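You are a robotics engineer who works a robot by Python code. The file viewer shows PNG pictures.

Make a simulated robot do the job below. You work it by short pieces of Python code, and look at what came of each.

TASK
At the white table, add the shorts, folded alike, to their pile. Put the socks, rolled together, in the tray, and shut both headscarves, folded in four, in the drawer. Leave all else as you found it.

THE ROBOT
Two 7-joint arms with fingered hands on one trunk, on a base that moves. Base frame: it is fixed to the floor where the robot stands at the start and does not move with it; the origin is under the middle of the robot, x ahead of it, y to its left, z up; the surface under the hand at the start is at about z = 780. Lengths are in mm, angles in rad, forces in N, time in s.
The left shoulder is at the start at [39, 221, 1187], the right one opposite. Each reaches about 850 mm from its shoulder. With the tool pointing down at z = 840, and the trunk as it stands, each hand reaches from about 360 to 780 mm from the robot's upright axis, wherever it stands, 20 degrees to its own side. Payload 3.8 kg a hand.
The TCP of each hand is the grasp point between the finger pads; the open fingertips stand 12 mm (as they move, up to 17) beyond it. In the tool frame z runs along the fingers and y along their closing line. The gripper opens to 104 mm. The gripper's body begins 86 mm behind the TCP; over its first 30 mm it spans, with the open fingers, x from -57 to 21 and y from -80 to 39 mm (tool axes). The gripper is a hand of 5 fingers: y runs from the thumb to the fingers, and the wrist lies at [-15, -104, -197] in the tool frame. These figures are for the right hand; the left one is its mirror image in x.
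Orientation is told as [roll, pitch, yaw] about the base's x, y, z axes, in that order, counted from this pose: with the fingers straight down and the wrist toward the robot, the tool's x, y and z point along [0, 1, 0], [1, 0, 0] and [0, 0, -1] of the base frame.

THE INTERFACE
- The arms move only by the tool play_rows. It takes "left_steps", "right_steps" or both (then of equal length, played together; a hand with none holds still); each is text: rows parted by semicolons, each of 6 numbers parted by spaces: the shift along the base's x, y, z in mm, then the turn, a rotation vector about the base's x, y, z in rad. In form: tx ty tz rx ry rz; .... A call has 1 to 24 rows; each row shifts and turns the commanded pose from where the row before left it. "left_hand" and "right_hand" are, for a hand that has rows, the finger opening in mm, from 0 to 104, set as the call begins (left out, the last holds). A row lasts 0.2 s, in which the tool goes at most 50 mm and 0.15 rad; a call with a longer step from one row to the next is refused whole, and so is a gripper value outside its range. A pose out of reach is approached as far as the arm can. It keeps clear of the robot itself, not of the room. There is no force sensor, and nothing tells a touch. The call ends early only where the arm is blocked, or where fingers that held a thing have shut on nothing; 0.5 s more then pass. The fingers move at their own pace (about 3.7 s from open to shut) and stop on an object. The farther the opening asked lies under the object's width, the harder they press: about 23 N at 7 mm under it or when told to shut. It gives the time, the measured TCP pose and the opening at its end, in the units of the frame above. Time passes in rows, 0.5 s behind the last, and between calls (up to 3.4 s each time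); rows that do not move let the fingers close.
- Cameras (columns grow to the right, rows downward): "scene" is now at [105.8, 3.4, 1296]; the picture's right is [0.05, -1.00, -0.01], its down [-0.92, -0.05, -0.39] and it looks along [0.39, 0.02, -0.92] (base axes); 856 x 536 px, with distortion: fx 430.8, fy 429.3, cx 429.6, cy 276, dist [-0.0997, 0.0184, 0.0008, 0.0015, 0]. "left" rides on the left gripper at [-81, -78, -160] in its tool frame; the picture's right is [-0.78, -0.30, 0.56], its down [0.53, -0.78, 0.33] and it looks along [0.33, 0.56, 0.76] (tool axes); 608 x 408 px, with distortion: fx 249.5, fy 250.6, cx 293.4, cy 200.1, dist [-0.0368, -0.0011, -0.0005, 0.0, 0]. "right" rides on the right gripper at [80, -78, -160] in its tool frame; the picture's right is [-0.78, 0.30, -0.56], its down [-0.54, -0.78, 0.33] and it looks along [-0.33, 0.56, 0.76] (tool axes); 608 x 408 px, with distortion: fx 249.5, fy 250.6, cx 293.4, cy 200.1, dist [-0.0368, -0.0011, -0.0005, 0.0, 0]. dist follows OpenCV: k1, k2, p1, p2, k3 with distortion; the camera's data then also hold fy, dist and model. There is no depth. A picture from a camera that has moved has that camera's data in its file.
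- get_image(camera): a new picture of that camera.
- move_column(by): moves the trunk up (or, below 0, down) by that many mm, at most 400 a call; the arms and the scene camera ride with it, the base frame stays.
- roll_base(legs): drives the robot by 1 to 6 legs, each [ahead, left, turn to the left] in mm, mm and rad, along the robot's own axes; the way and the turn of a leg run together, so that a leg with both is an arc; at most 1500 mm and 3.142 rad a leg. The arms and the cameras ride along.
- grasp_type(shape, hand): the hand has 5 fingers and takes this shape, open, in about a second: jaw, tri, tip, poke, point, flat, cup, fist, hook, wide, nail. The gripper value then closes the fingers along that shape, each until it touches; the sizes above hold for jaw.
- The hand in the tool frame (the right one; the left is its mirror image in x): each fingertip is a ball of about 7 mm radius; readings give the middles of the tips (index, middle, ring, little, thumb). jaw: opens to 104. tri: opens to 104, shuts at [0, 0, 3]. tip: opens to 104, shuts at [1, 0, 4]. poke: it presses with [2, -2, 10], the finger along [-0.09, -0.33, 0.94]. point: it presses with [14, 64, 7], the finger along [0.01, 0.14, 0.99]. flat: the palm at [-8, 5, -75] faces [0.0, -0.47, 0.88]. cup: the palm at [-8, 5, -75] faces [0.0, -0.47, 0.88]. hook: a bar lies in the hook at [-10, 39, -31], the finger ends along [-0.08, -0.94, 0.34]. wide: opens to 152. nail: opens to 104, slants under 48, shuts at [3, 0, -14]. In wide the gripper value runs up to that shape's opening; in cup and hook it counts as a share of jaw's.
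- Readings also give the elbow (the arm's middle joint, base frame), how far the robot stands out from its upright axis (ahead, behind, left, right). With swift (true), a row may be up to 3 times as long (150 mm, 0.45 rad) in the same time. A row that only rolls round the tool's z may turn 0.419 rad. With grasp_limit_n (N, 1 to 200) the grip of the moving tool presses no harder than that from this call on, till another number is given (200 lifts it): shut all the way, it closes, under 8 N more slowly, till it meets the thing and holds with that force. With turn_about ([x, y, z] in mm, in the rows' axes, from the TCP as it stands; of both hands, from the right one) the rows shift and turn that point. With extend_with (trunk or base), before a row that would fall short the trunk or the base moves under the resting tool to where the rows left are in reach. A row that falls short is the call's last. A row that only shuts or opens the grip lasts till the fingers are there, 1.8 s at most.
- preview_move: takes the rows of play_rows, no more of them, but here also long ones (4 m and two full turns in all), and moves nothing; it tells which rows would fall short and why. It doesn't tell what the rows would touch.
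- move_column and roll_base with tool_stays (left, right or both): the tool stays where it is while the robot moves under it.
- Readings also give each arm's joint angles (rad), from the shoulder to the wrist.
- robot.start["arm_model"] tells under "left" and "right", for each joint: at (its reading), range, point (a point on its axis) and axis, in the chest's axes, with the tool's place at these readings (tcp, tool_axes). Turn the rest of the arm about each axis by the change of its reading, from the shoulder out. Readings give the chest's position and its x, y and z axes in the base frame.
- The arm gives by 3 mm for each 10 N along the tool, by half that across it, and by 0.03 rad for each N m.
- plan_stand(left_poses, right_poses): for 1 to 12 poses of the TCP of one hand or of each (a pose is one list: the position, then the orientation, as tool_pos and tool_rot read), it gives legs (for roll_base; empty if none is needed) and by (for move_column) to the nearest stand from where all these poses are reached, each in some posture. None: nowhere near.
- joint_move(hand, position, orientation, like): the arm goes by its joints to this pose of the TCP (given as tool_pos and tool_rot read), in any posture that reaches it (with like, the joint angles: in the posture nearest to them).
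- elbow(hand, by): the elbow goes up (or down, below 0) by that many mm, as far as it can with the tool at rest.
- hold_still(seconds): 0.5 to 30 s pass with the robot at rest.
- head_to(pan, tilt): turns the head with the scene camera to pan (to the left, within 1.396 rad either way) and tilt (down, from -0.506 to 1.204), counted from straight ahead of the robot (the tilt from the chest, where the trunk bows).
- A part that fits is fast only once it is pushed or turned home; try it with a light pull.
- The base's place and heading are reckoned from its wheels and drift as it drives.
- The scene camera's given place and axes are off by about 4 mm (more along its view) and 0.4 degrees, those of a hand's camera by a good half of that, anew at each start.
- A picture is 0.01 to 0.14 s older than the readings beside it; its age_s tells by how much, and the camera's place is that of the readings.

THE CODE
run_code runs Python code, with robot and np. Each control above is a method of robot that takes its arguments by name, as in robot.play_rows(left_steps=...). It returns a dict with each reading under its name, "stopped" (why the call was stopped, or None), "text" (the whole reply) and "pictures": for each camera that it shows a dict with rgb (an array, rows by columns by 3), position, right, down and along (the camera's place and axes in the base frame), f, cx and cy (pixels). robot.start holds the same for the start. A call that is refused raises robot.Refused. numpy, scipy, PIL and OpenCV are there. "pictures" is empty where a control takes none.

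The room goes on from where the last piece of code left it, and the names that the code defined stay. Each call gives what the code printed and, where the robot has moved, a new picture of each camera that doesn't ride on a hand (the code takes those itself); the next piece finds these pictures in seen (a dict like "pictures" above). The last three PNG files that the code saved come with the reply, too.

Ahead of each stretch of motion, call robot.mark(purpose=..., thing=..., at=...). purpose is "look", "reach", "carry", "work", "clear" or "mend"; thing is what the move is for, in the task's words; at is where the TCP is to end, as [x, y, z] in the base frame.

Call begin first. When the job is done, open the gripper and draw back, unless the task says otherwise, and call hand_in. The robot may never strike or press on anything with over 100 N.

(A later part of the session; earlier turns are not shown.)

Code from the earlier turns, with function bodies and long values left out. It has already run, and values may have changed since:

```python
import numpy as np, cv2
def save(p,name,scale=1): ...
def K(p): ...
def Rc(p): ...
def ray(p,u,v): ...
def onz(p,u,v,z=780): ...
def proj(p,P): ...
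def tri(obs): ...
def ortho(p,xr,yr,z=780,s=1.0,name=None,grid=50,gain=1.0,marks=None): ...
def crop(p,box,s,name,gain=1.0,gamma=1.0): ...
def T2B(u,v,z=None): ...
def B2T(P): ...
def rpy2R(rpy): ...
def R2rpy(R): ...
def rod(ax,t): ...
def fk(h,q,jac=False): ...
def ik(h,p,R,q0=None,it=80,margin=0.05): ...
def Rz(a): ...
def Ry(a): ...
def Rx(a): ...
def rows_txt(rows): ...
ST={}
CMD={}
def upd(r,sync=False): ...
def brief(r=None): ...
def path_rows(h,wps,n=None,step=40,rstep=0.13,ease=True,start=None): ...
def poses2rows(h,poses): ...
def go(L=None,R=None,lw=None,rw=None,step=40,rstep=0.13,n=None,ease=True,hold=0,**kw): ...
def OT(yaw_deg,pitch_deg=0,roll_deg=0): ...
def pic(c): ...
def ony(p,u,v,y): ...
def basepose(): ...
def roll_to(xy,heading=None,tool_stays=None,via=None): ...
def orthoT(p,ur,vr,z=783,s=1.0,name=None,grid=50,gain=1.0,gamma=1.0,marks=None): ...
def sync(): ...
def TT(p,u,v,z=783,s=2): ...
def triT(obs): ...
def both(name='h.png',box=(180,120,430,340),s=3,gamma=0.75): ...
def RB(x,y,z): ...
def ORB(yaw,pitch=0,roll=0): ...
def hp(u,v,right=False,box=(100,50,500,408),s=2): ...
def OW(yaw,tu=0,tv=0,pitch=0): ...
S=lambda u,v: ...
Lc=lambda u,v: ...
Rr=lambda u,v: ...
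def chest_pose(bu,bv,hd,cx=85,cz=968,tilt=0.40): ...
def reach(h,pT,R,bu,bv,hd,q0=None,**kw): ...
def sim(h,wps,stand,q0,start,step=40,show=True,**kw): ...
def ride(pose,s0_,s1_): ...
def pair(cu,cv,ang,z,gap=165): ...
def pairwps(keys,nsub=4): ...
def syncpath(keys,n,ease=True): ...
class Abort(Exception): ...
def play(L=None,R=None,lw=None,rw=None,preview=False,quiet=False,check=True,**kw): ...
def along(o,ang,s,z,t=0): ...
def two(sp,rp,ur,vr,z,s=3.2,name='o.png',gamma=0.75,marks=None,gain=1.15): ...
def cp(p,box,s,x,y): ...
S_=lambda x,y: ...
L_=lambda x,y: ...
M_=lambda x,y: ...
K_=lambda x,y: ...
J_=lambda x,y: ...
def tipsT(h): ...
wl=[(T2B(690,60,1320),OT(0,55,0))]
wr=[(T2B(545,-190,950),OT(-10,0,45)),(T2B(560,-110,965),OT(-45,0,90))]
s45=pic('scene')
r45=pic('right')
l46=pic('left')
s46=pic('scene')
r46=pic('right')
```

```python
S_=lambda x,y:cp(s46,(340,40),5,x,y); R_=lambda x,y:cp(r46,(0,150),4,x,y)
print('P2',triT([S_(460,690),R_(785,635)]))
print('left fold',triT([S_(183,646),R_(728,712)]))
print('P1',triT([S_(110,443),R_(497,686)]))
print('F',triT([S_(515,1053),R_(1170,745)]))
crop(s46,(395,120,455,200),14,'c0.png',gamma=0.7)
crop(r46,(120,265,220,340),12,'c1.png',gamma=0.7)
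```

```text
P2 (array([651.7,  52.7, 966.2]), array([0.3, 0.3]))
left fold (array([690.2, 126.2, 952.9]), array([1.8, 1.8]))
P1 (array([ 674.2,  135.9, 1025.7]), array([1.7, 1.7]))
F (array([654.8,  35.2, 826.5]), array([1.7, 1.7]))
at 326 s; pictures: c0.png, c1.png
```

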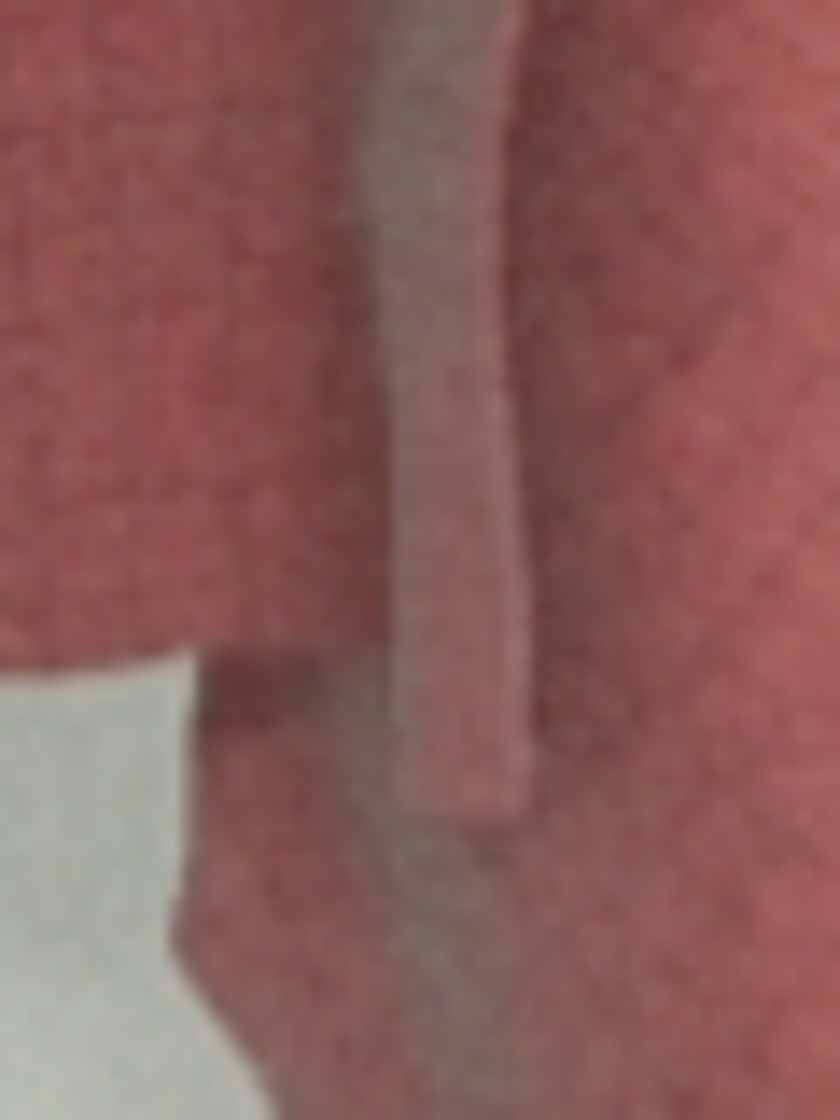

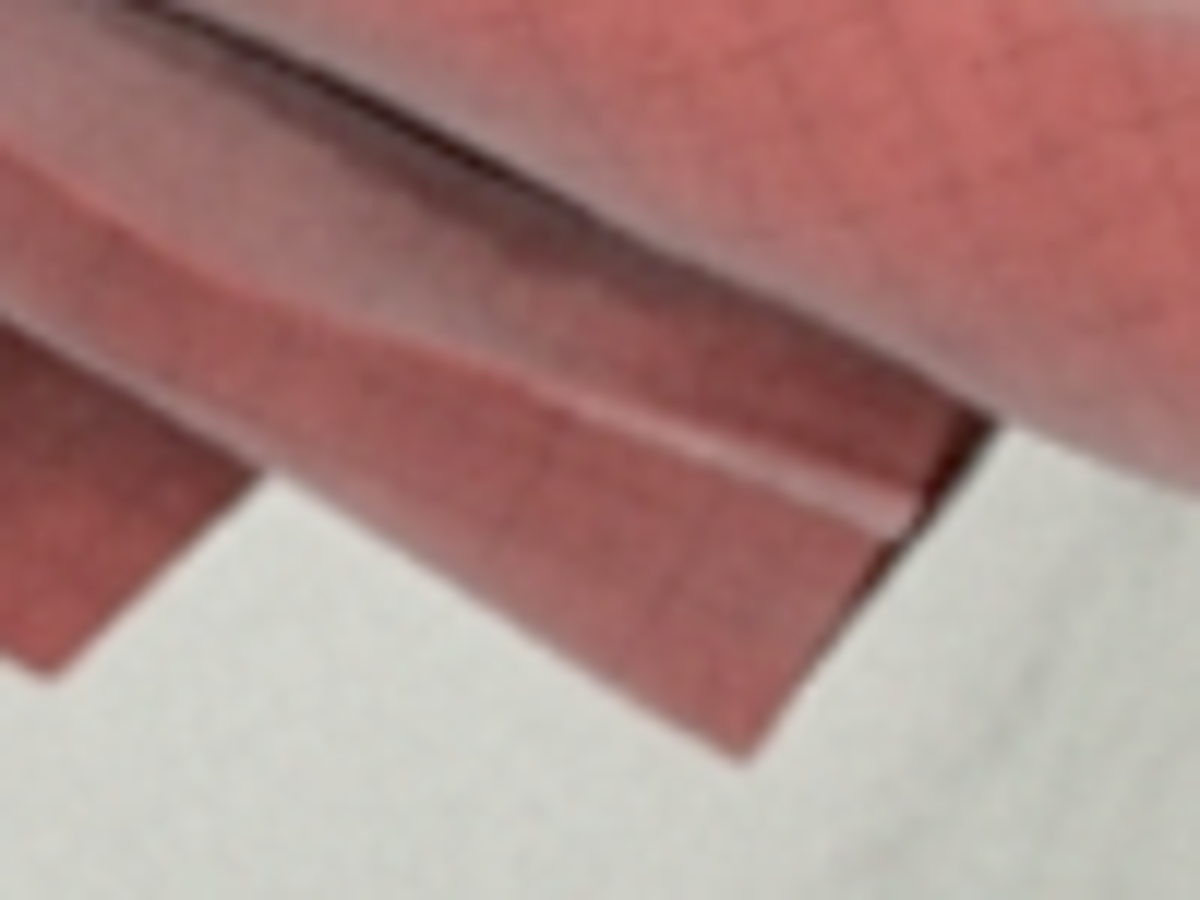

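```python
robot.mark(purpose='reach',thing='red headscarf',at=T2B(666,61,980).round(0).tolist())
O2=OT(-70,0,90)
go(R=[(T2B(580,-10,975),OT(-62,0,90)),(T2B(615,40,980),O2)],rw=36,step=35)
print(ST['right_joint angles'])
s47=pic('scene'); r47=pic('right')
crop(s47,(340,60,520,300),4,'c0.png',gamma=0.7)
crop(r47,(120,130,400,350),4,'c1.png',gamma=0.7)
```

```text
left pos [ 664.7  195.9 1320.7] T [ 690.4   59.9 1320.7] rot [0.005, -0.963, 0.192] w 0.0 err [0.4 0.  0.7] elbow [347.9, 401.9, 1137.8]
right pos [595.1 160.  978.6] T [615.   38.6 978.6] rot [1.572, -0.002, -1.019] w 36.8 err [ 0.3 -1.4 -1.4] elbow [182.0, -113.0, 894.0]
t 330.1 base [79.8, 74.7, 0.194] chest [80.8, 76.9, 1190.0] stopped None
[0.105, 0.017, -0.74, 1.883, -1.382, -1.059, 2.794]
at 330 s; pictures: scene, c0.png, c1.png
```

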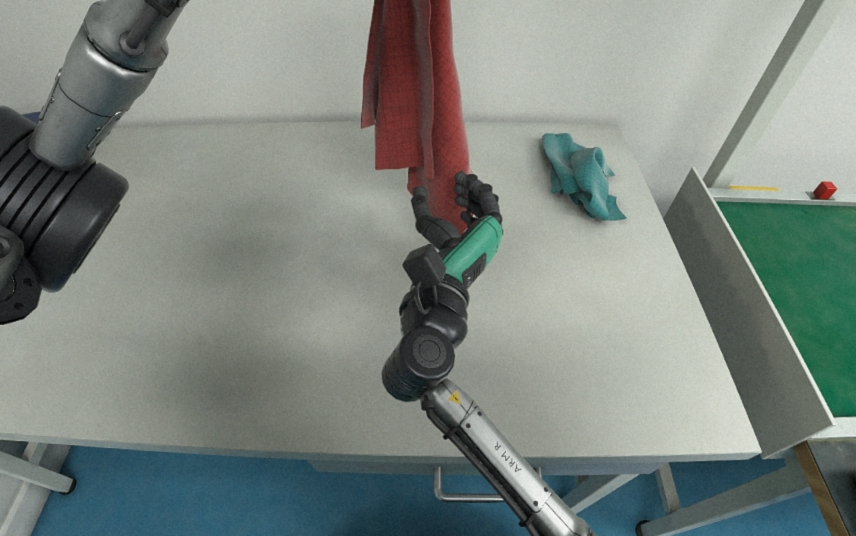

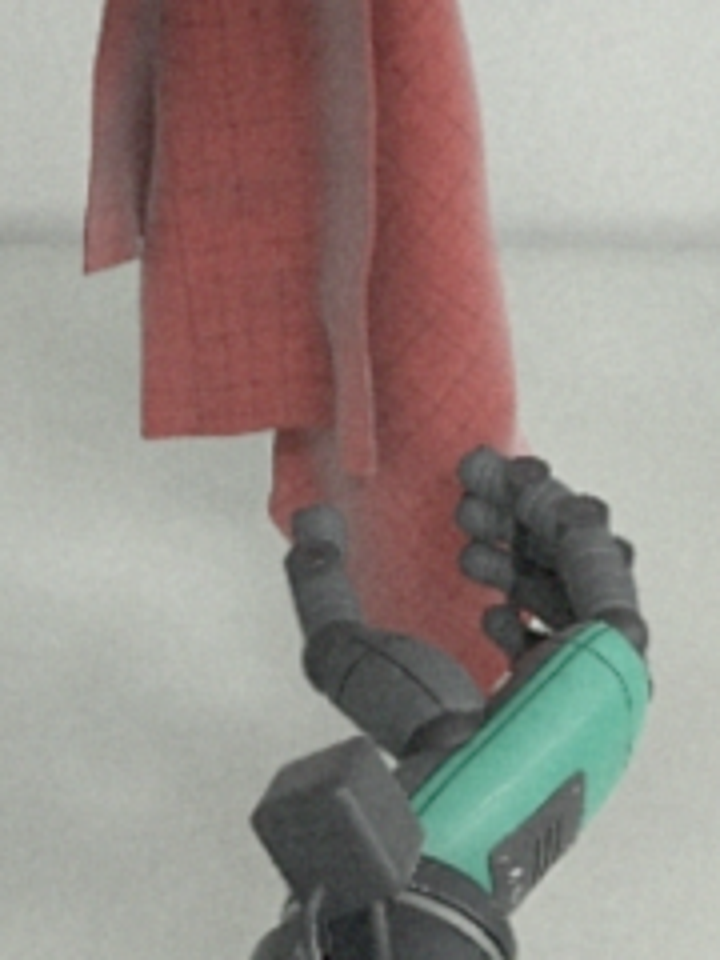

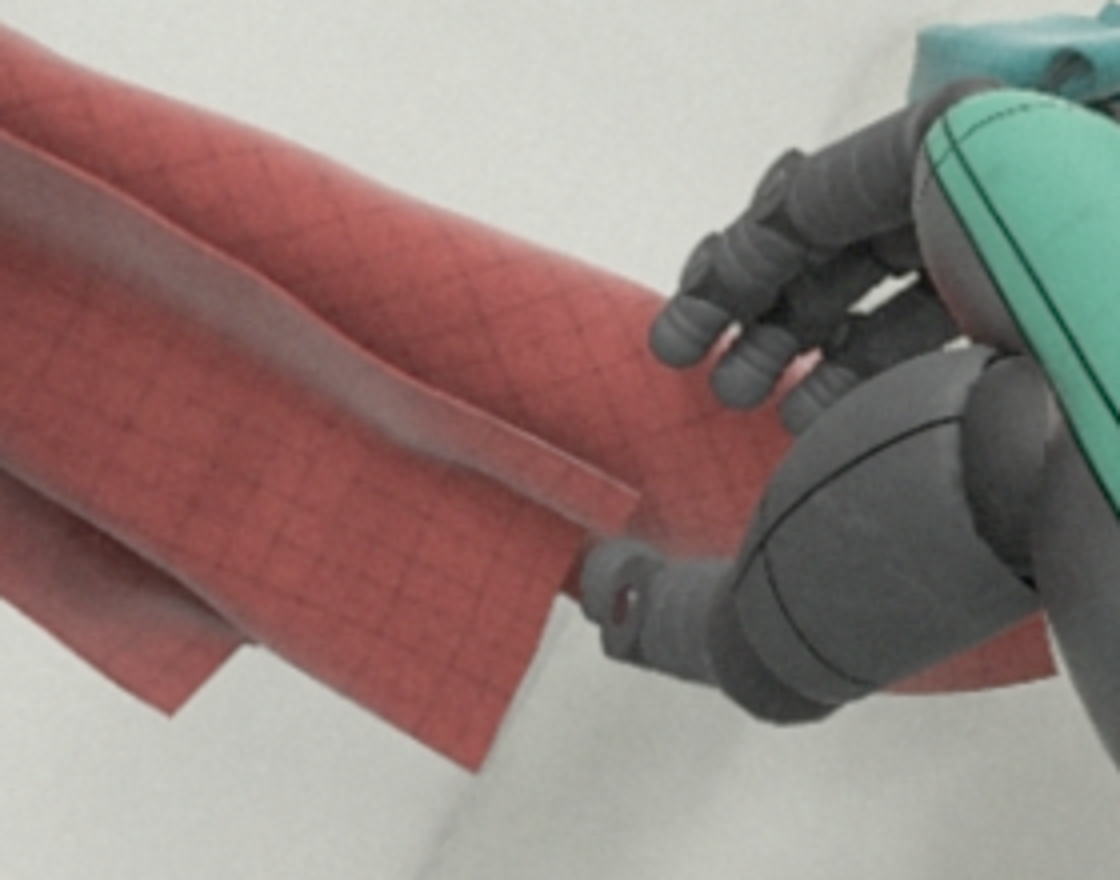

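```python
Q_=lambda x,y:cp(r47,(120,130),4,x,y)
print(triT([Q_(640,494),R_(785,635)]),triT([Q_(640,494),cp(s47,(340,60),4,375,472)]))
print(tipsT('right'))
go(R=[(T2B(668,61,982),O2)],preview=True,step=20)
```

```text
(array([643.8,  45.3, 970. ]), array([1.1, 1.1])) (array([643.3,  47.9, 971.8]), array([2.8, 2.8]))
[[627.1  16.5 984.8]
 [627.1  16.8 968.5]
 [624.4  15.3 950.6]
 [613.6   7.6 935.8]
 [609.4  63.5 979.4]]
every row is in reach
at 330 s; pictures: scene
```

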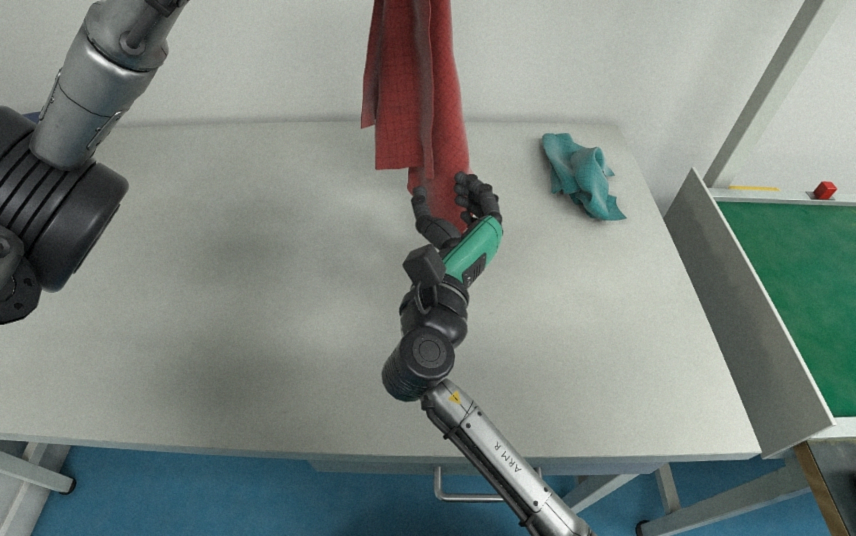

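```python
go(R=[(T2B(658,56,988),O2)],step=20,rw=30)
s48=pic('scene'); r48=pic('right')
crop(s48,(380,110,480,230),8,'c0.png',gamma=0.7)
crop(r48,(180,160,380,340),5,'c1.png',gamma=0.7)
```

```text
left pos [ 664.8  196.1 1320.6] T [ 690.5   60.1 1320.6] rot [0.005, -0.963, 0.192] w 0.0 err [0.5 0.2 0.6] elbow [347.9, 401.9, 1137.8]
right pos [634.4 184.5 987.2] T [658.4  54.8 987.2] rot [1.572, 0.0, -1.021] w 29.0 err [ 0.6 -1.1 -0.8] elbow [226.1, -92.8, 902.0]
t 331.7 base [79.8, 74.7, 0.194] chest [80.9, 77.1, 1189.9] stopped None
at 332 s; pictures: scene, c0.png, c1.png
```

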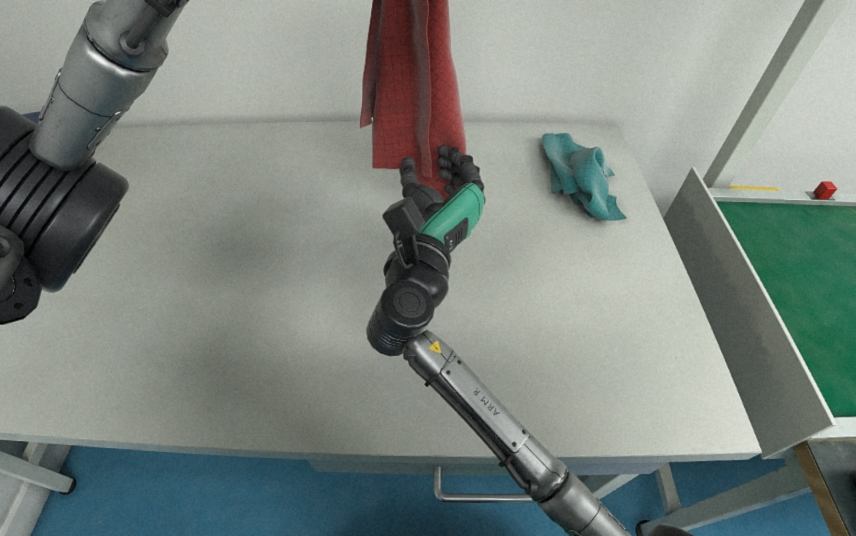

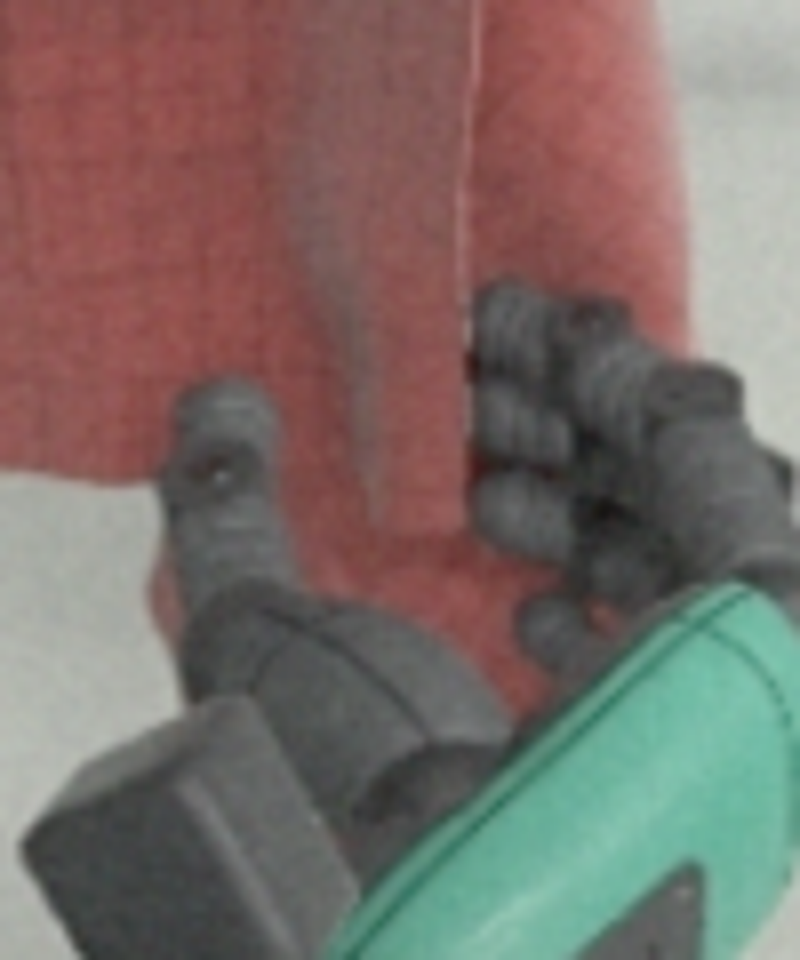

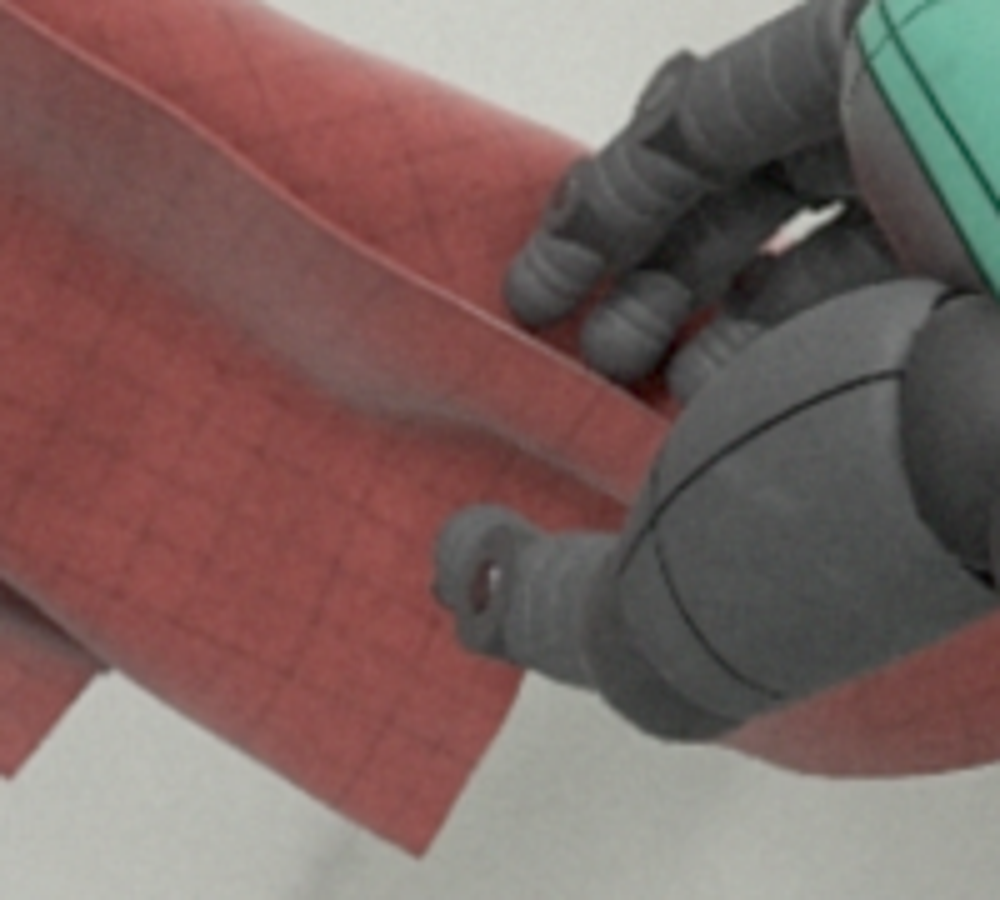

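```python
go(R=[(T2B(660,57,987),O2)],rw=0,n=1,hold=6)
s49=pic('scene'); r49=pic('right')
crop(s49,(380,110,480,230),8,'c0.png',gamma=0.7)
crop(r49,(180,160,380,340),5,'c1.png',gamma=0.7)
print(tipsT('right'))
```

```text
left pos [ 664.8  196.1 1320.7] T [ 690.5   60.1 1320.7] rot [0.005, -0.963, 0.192] w 0.0 err [0.5 0.2 0.7] elbow [347.9, 401.9, 1137.8]
right pos [635.2 186.1 986.7] T [659.5  56.2 986.7] rot [1.572, 0.0, -1.021] w 0.0 err [-0.3 -0.9 -0.3] elbow [227.0, -92.1, 903.1]
t 334.9 base [79.8, 74.7, 0.194] chest [80.8, 77.0, 1189.9] stopped None
[[664.2  54.9 993. ]
 [663.9  55.6 975.3]
 [660.1  58.  958.7]
 [648.3  50.8 944.6]
 [660.7  65.1 987.6]]
at 335 s; pictures: scene, c0.png, c1.png
```

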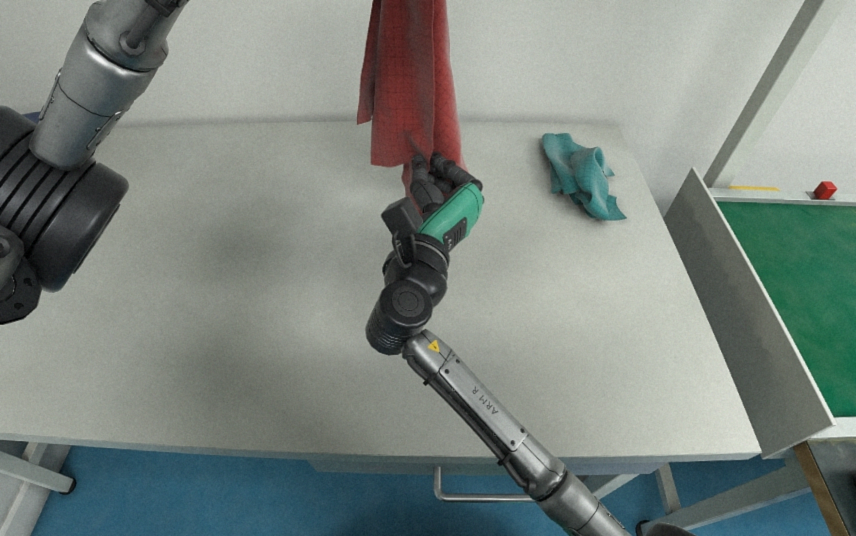

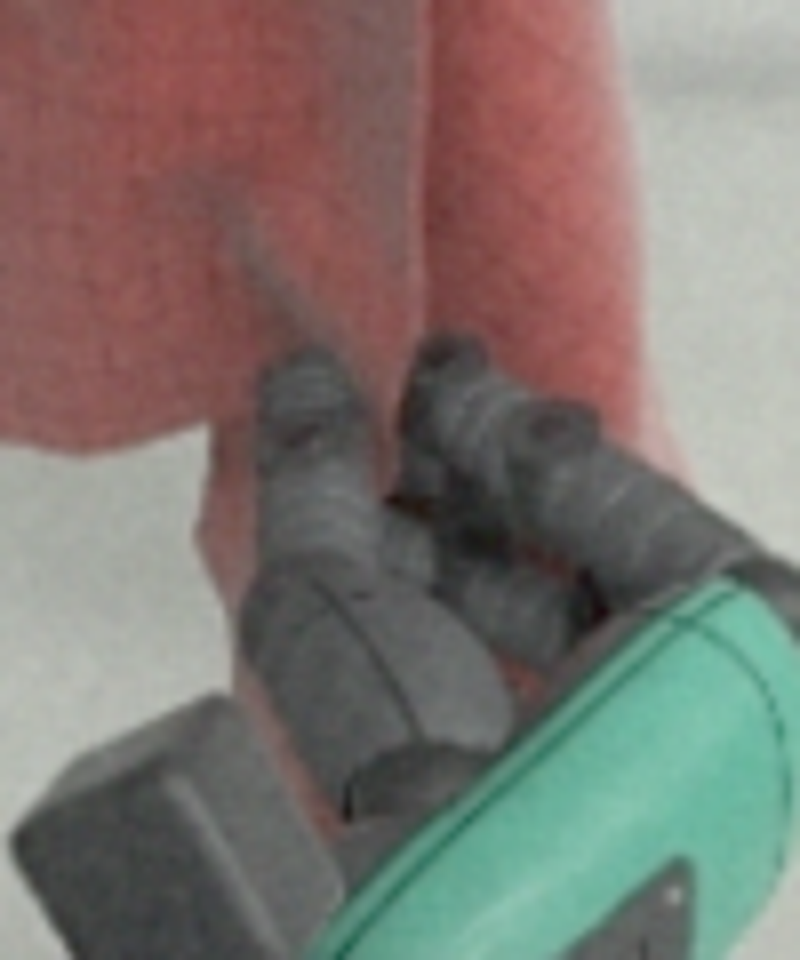

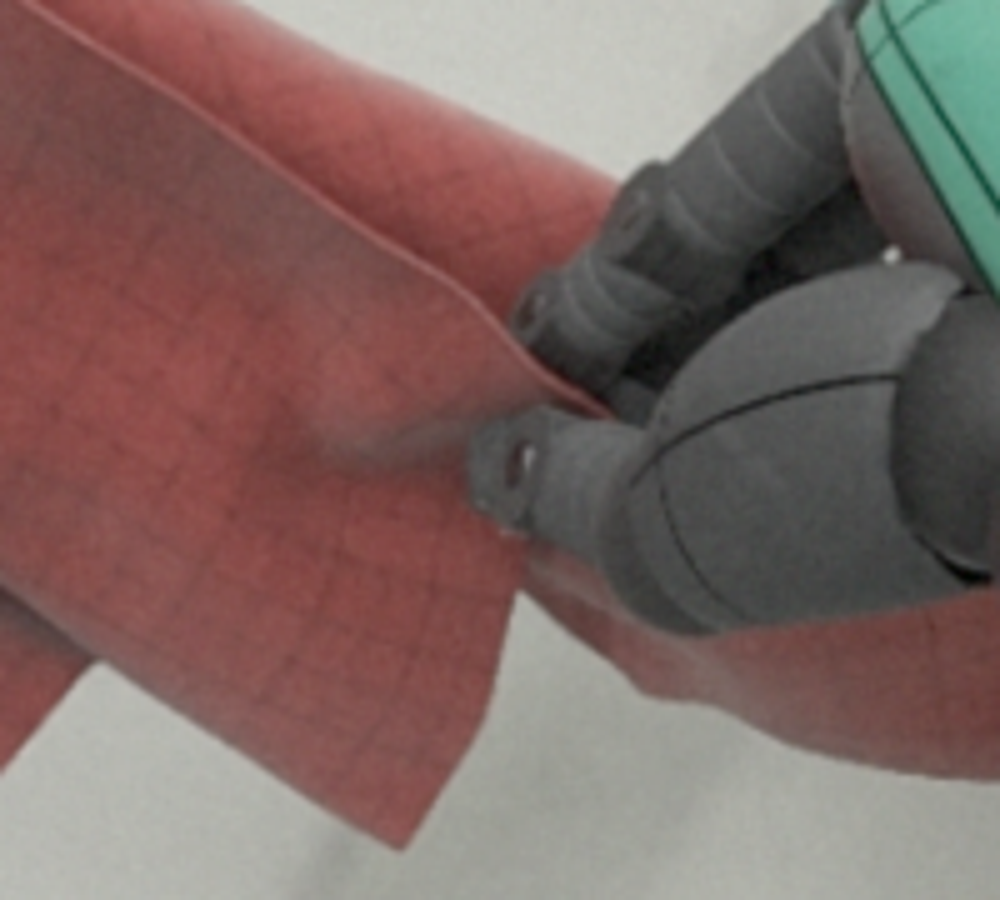

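```python
robot.mark(purpose='work',thing='red headscarf',at=T2B(640,-105,1185).round(0).tolist())
def slerpR(Ra,Rb,t):
    from scipy.spatial.transform import Rotation as Ro
    return Ro.from_rotvec(Ro.from_matrix(Rb@Ra.T).as_rotvec()*t).as_matrix()@Ra
n=16; PL=[];PR=[]
w=np.ones(n); w[[0,-1]]=.4; w[[1,-2]]=.75; ts=np.cumsum(w)/w.sum()
pl0=B2T(CMD['left'][0]); pr0=B2T(CMD['right'][0]); c0=(pl0+pr0)/2; c1=np.array([640,55,1185.])
d0=pl0-pr0; L0=np.linalg.norm(d0)
for t in ts:
    c=c0+(c1-c0)*t; a=np.pi/2*t
    d=d0/L0*np.cos(a)+np.array([0,1,0])*np.sin(a); d=d/np.linalg.norm(d)*(L0+(320-L0)*min(1,4*t))
    PL.append((T2B(*(c+d/2)),slerpR(CMD['left'][1],OT(0,35,0),t))); PR.append((T2B(*(c-d/2)),slerpR(CMD['right'][1],OT(0,35,0),t)))
play(PL,PR,preview=True)
```

```text
every row is in reach
at 336 s; pictures: scene
```

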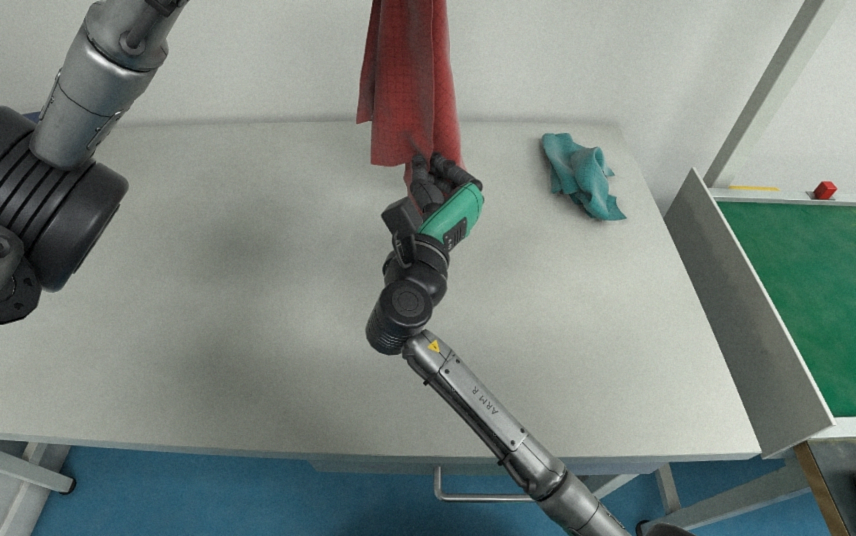

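```python
play(PL,PR)
upd(robot.head_to(pan=0.0,tilt=0.66))
print(ST['right_joint angles'],ST['left_joint angles'])
s50=pic('scene'); save(s50,'s.png',2)
l50,r50=both('h.png',box=(130,100,480,408),s=2)
```

```text
left pos [ 584.9  338.2 1185.4] T [ 640.4  215.3 1185.4] rot [0.0, -0.609, 0.199] w 0.0 err [0.4 0.3 0.4] elbow [245.0, 509.0, 1064.2]
right pos [ 647.7   23.4 1184.8] T [ 639.4 -105.7 1184.8] rot [-0.002, -0.611, 0.199] w 0.0 err [-0.4 -0.8 -0.2] elbow [394.2, -273.9, 1074.1]
t 339.6 base [79.8, 74.7, 0.194] chest [80.7, 77.1, 1189.3] stopped None
[1.054, 0.735, -0.553, 2.234, 0.4, -1.536, 0.803] [1.03, 0.674, -0.522, 2.232, 0.356, -1.578, 0.764]
at 342 s; pictures: scene, s.png, h.png
```

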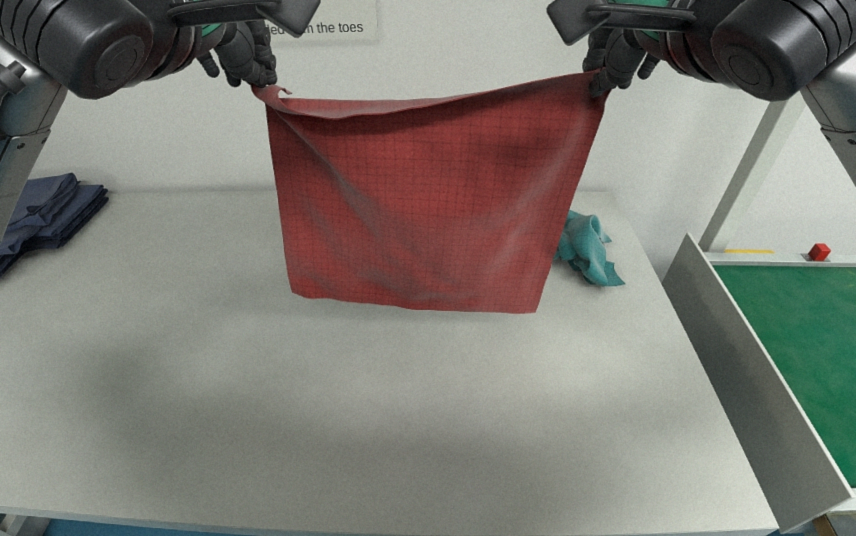

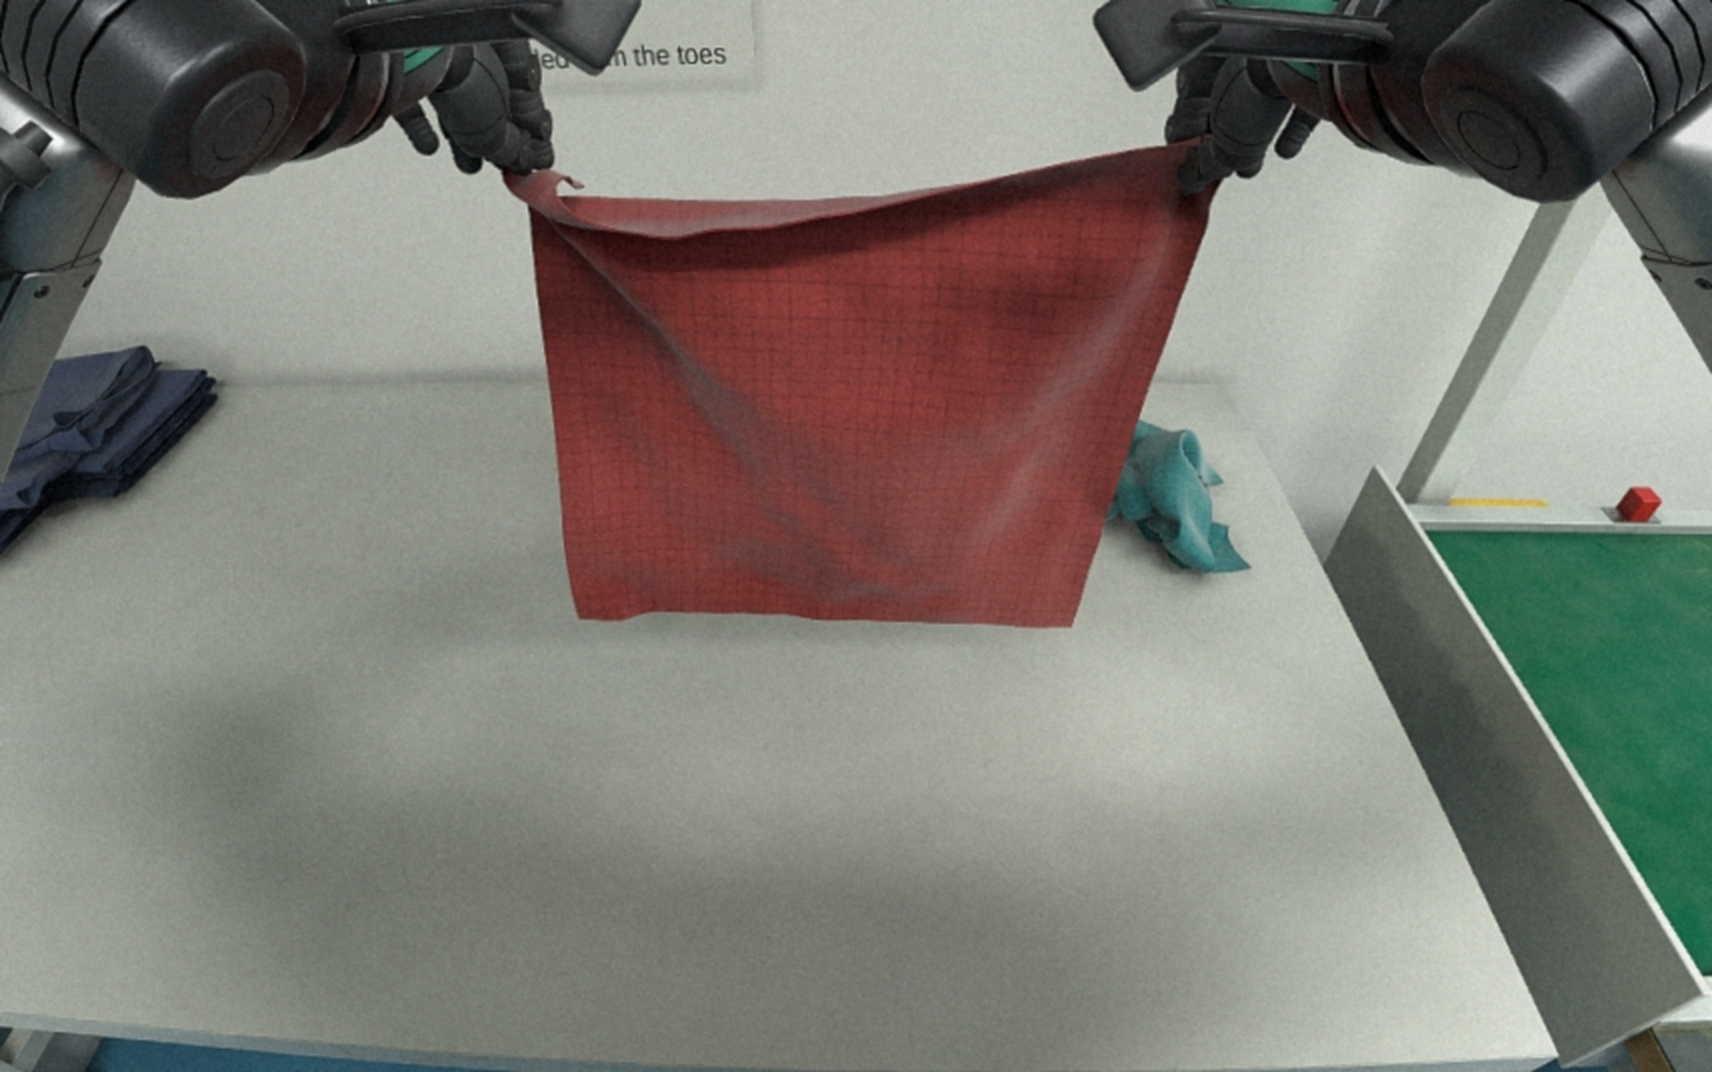

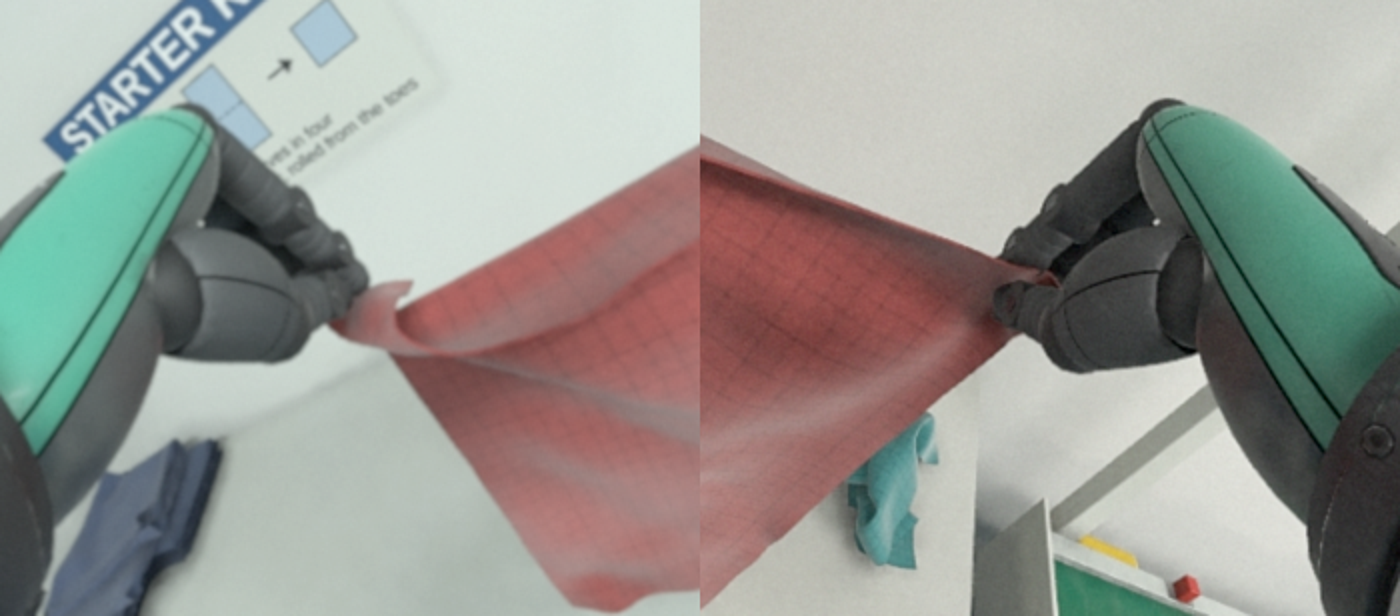

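```python
s50=pic('scene'); l50=pic('left'); r50=pic('right')
save(s50,'s.png',2); save(l50,'l.png',2); save(r50,'r.png',2)
```

```text
at 342 s; pictures: s.png, l.png, r.png
```

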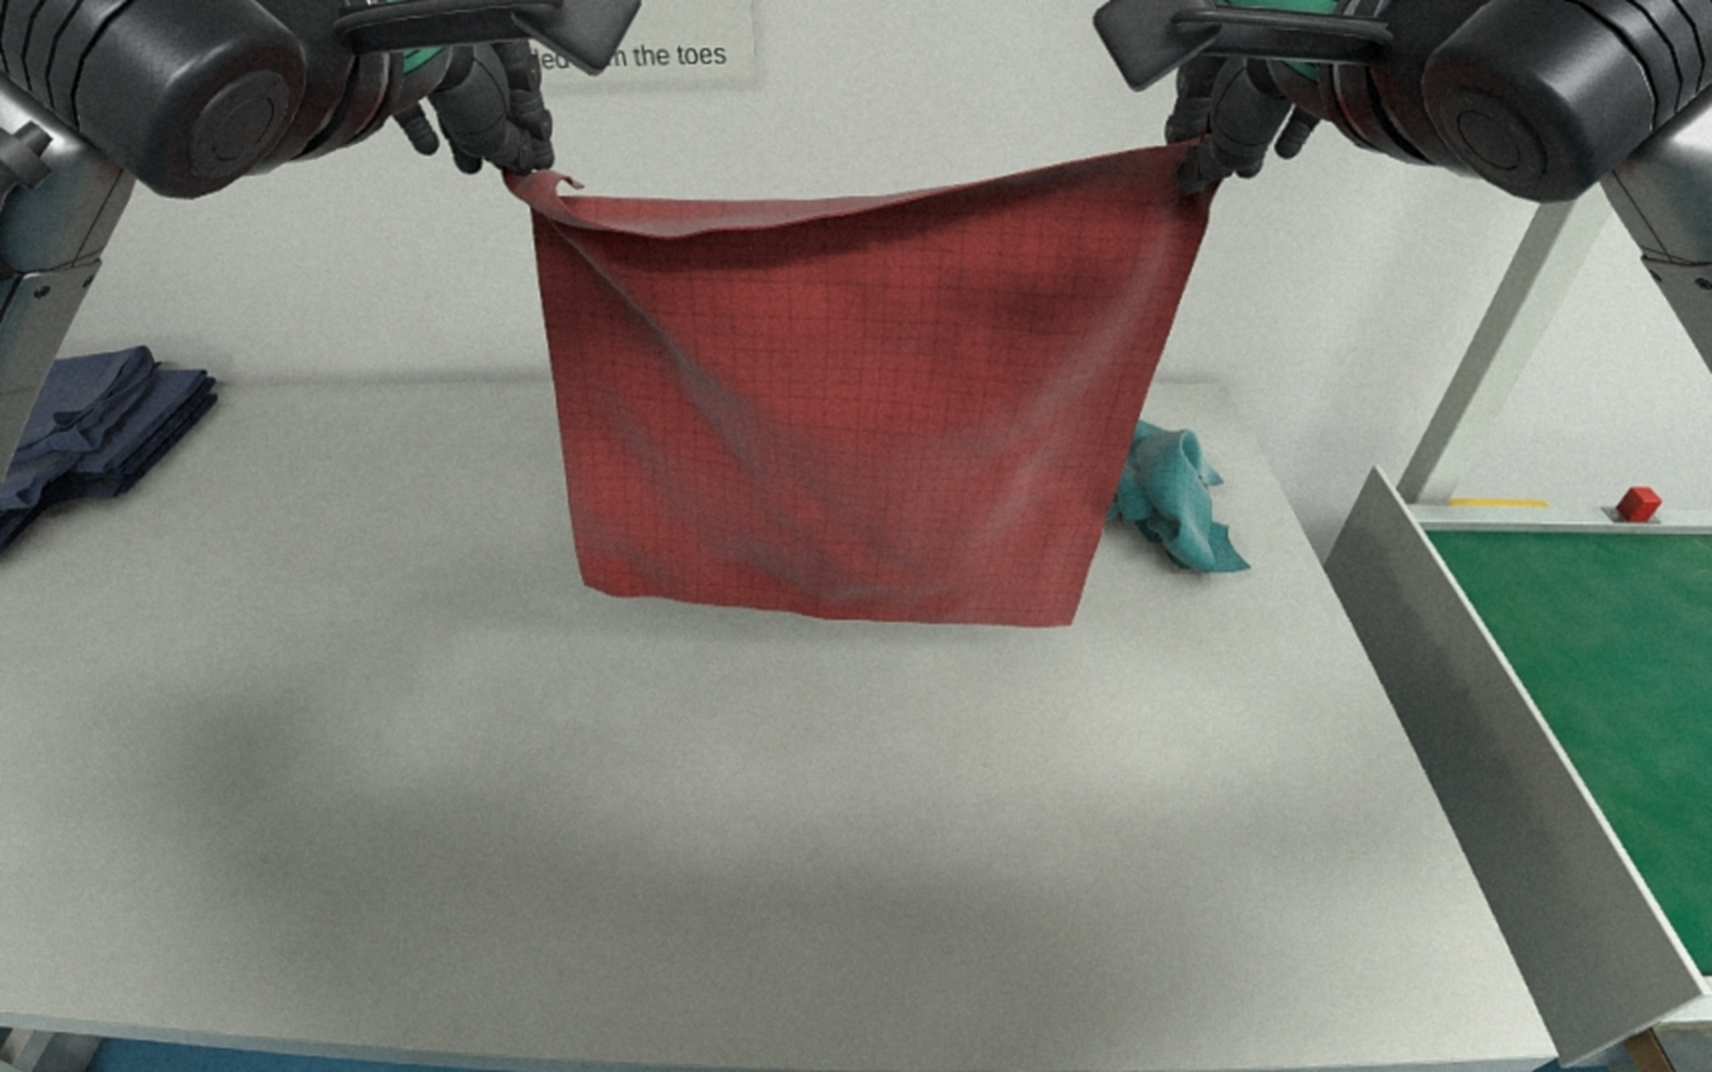

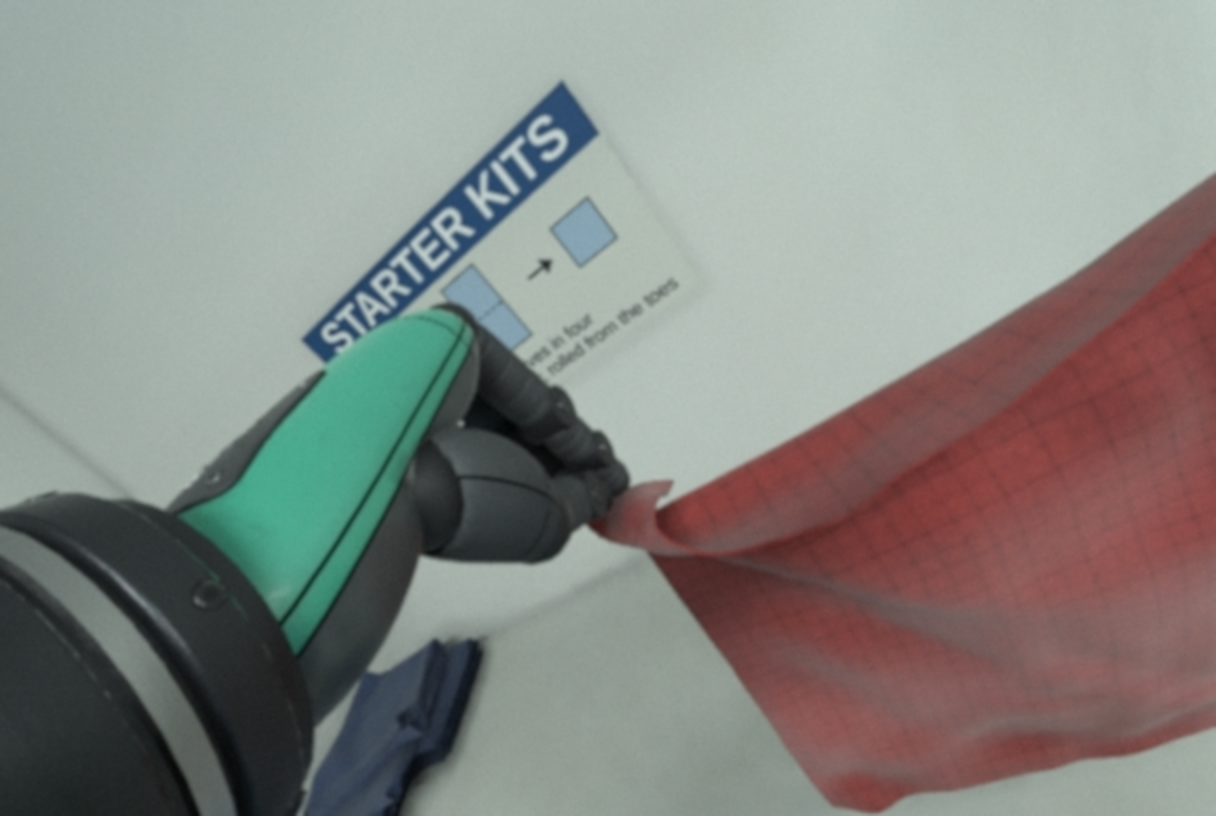

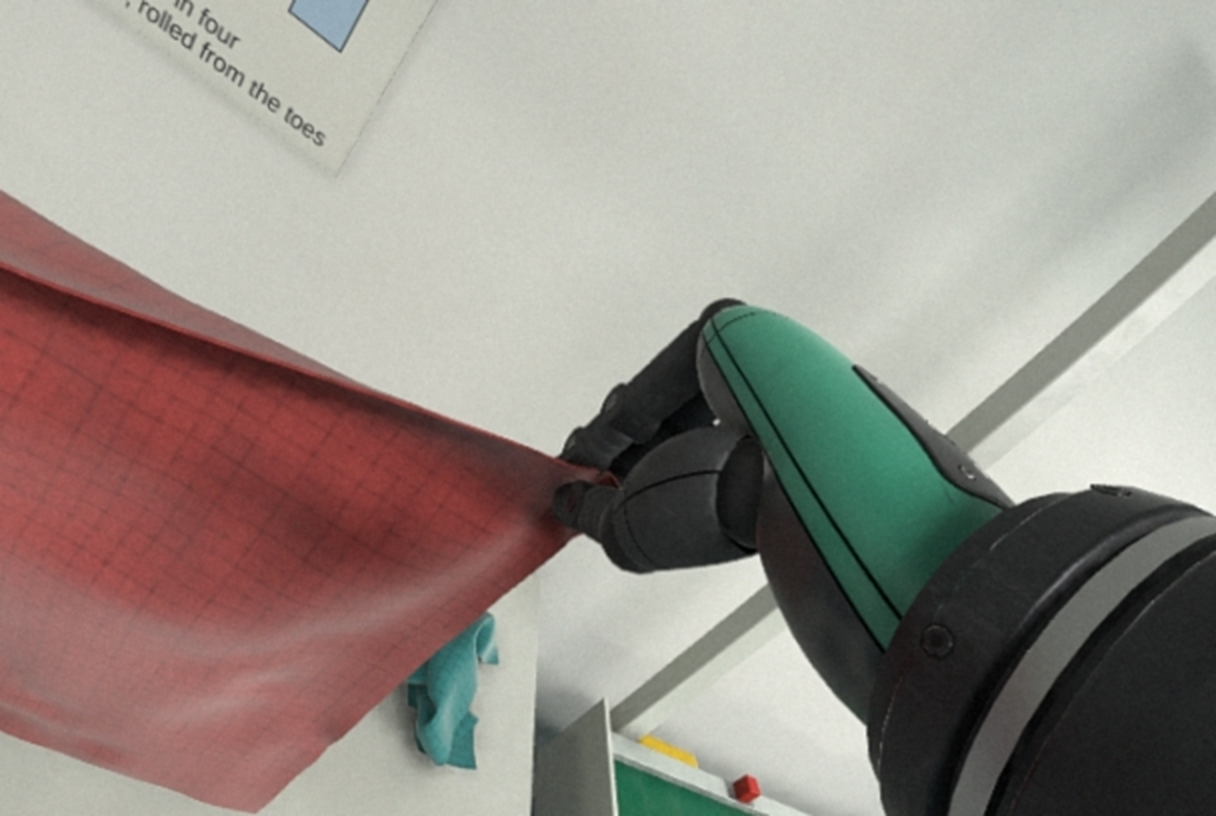

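```python
h2=lambda p,x,y:(p,x/2-.25,y/2-.25)
BL,e1=triT([h2(s50,585,585),h2(l50,832,805)]); BR,e2=triT([h2(s50,1072,624),h2(r50,257,812)])
print(BL,e1,BR,e2,np.linalg.norm(BL-BR))
print(triT([h2(s50,583,187),h2(l50,672,482)]))
crop(s50,(235,60,345,140),10,'c0.png',gamma=0.7); crop(l50,(280,220,400,310),10,'c1.png',gamma=0.7)
```

```text
[667.8 260.3 868.9] [1.2 1.2] [ 670.7 -110.5  819.5] [0.5 0.5] 374.0874363033327
(array([ 640.5,  188.6, 1172.7]), array([0.4, 0.4]))
at 342 s; pictures: c0.png, c1.png
```

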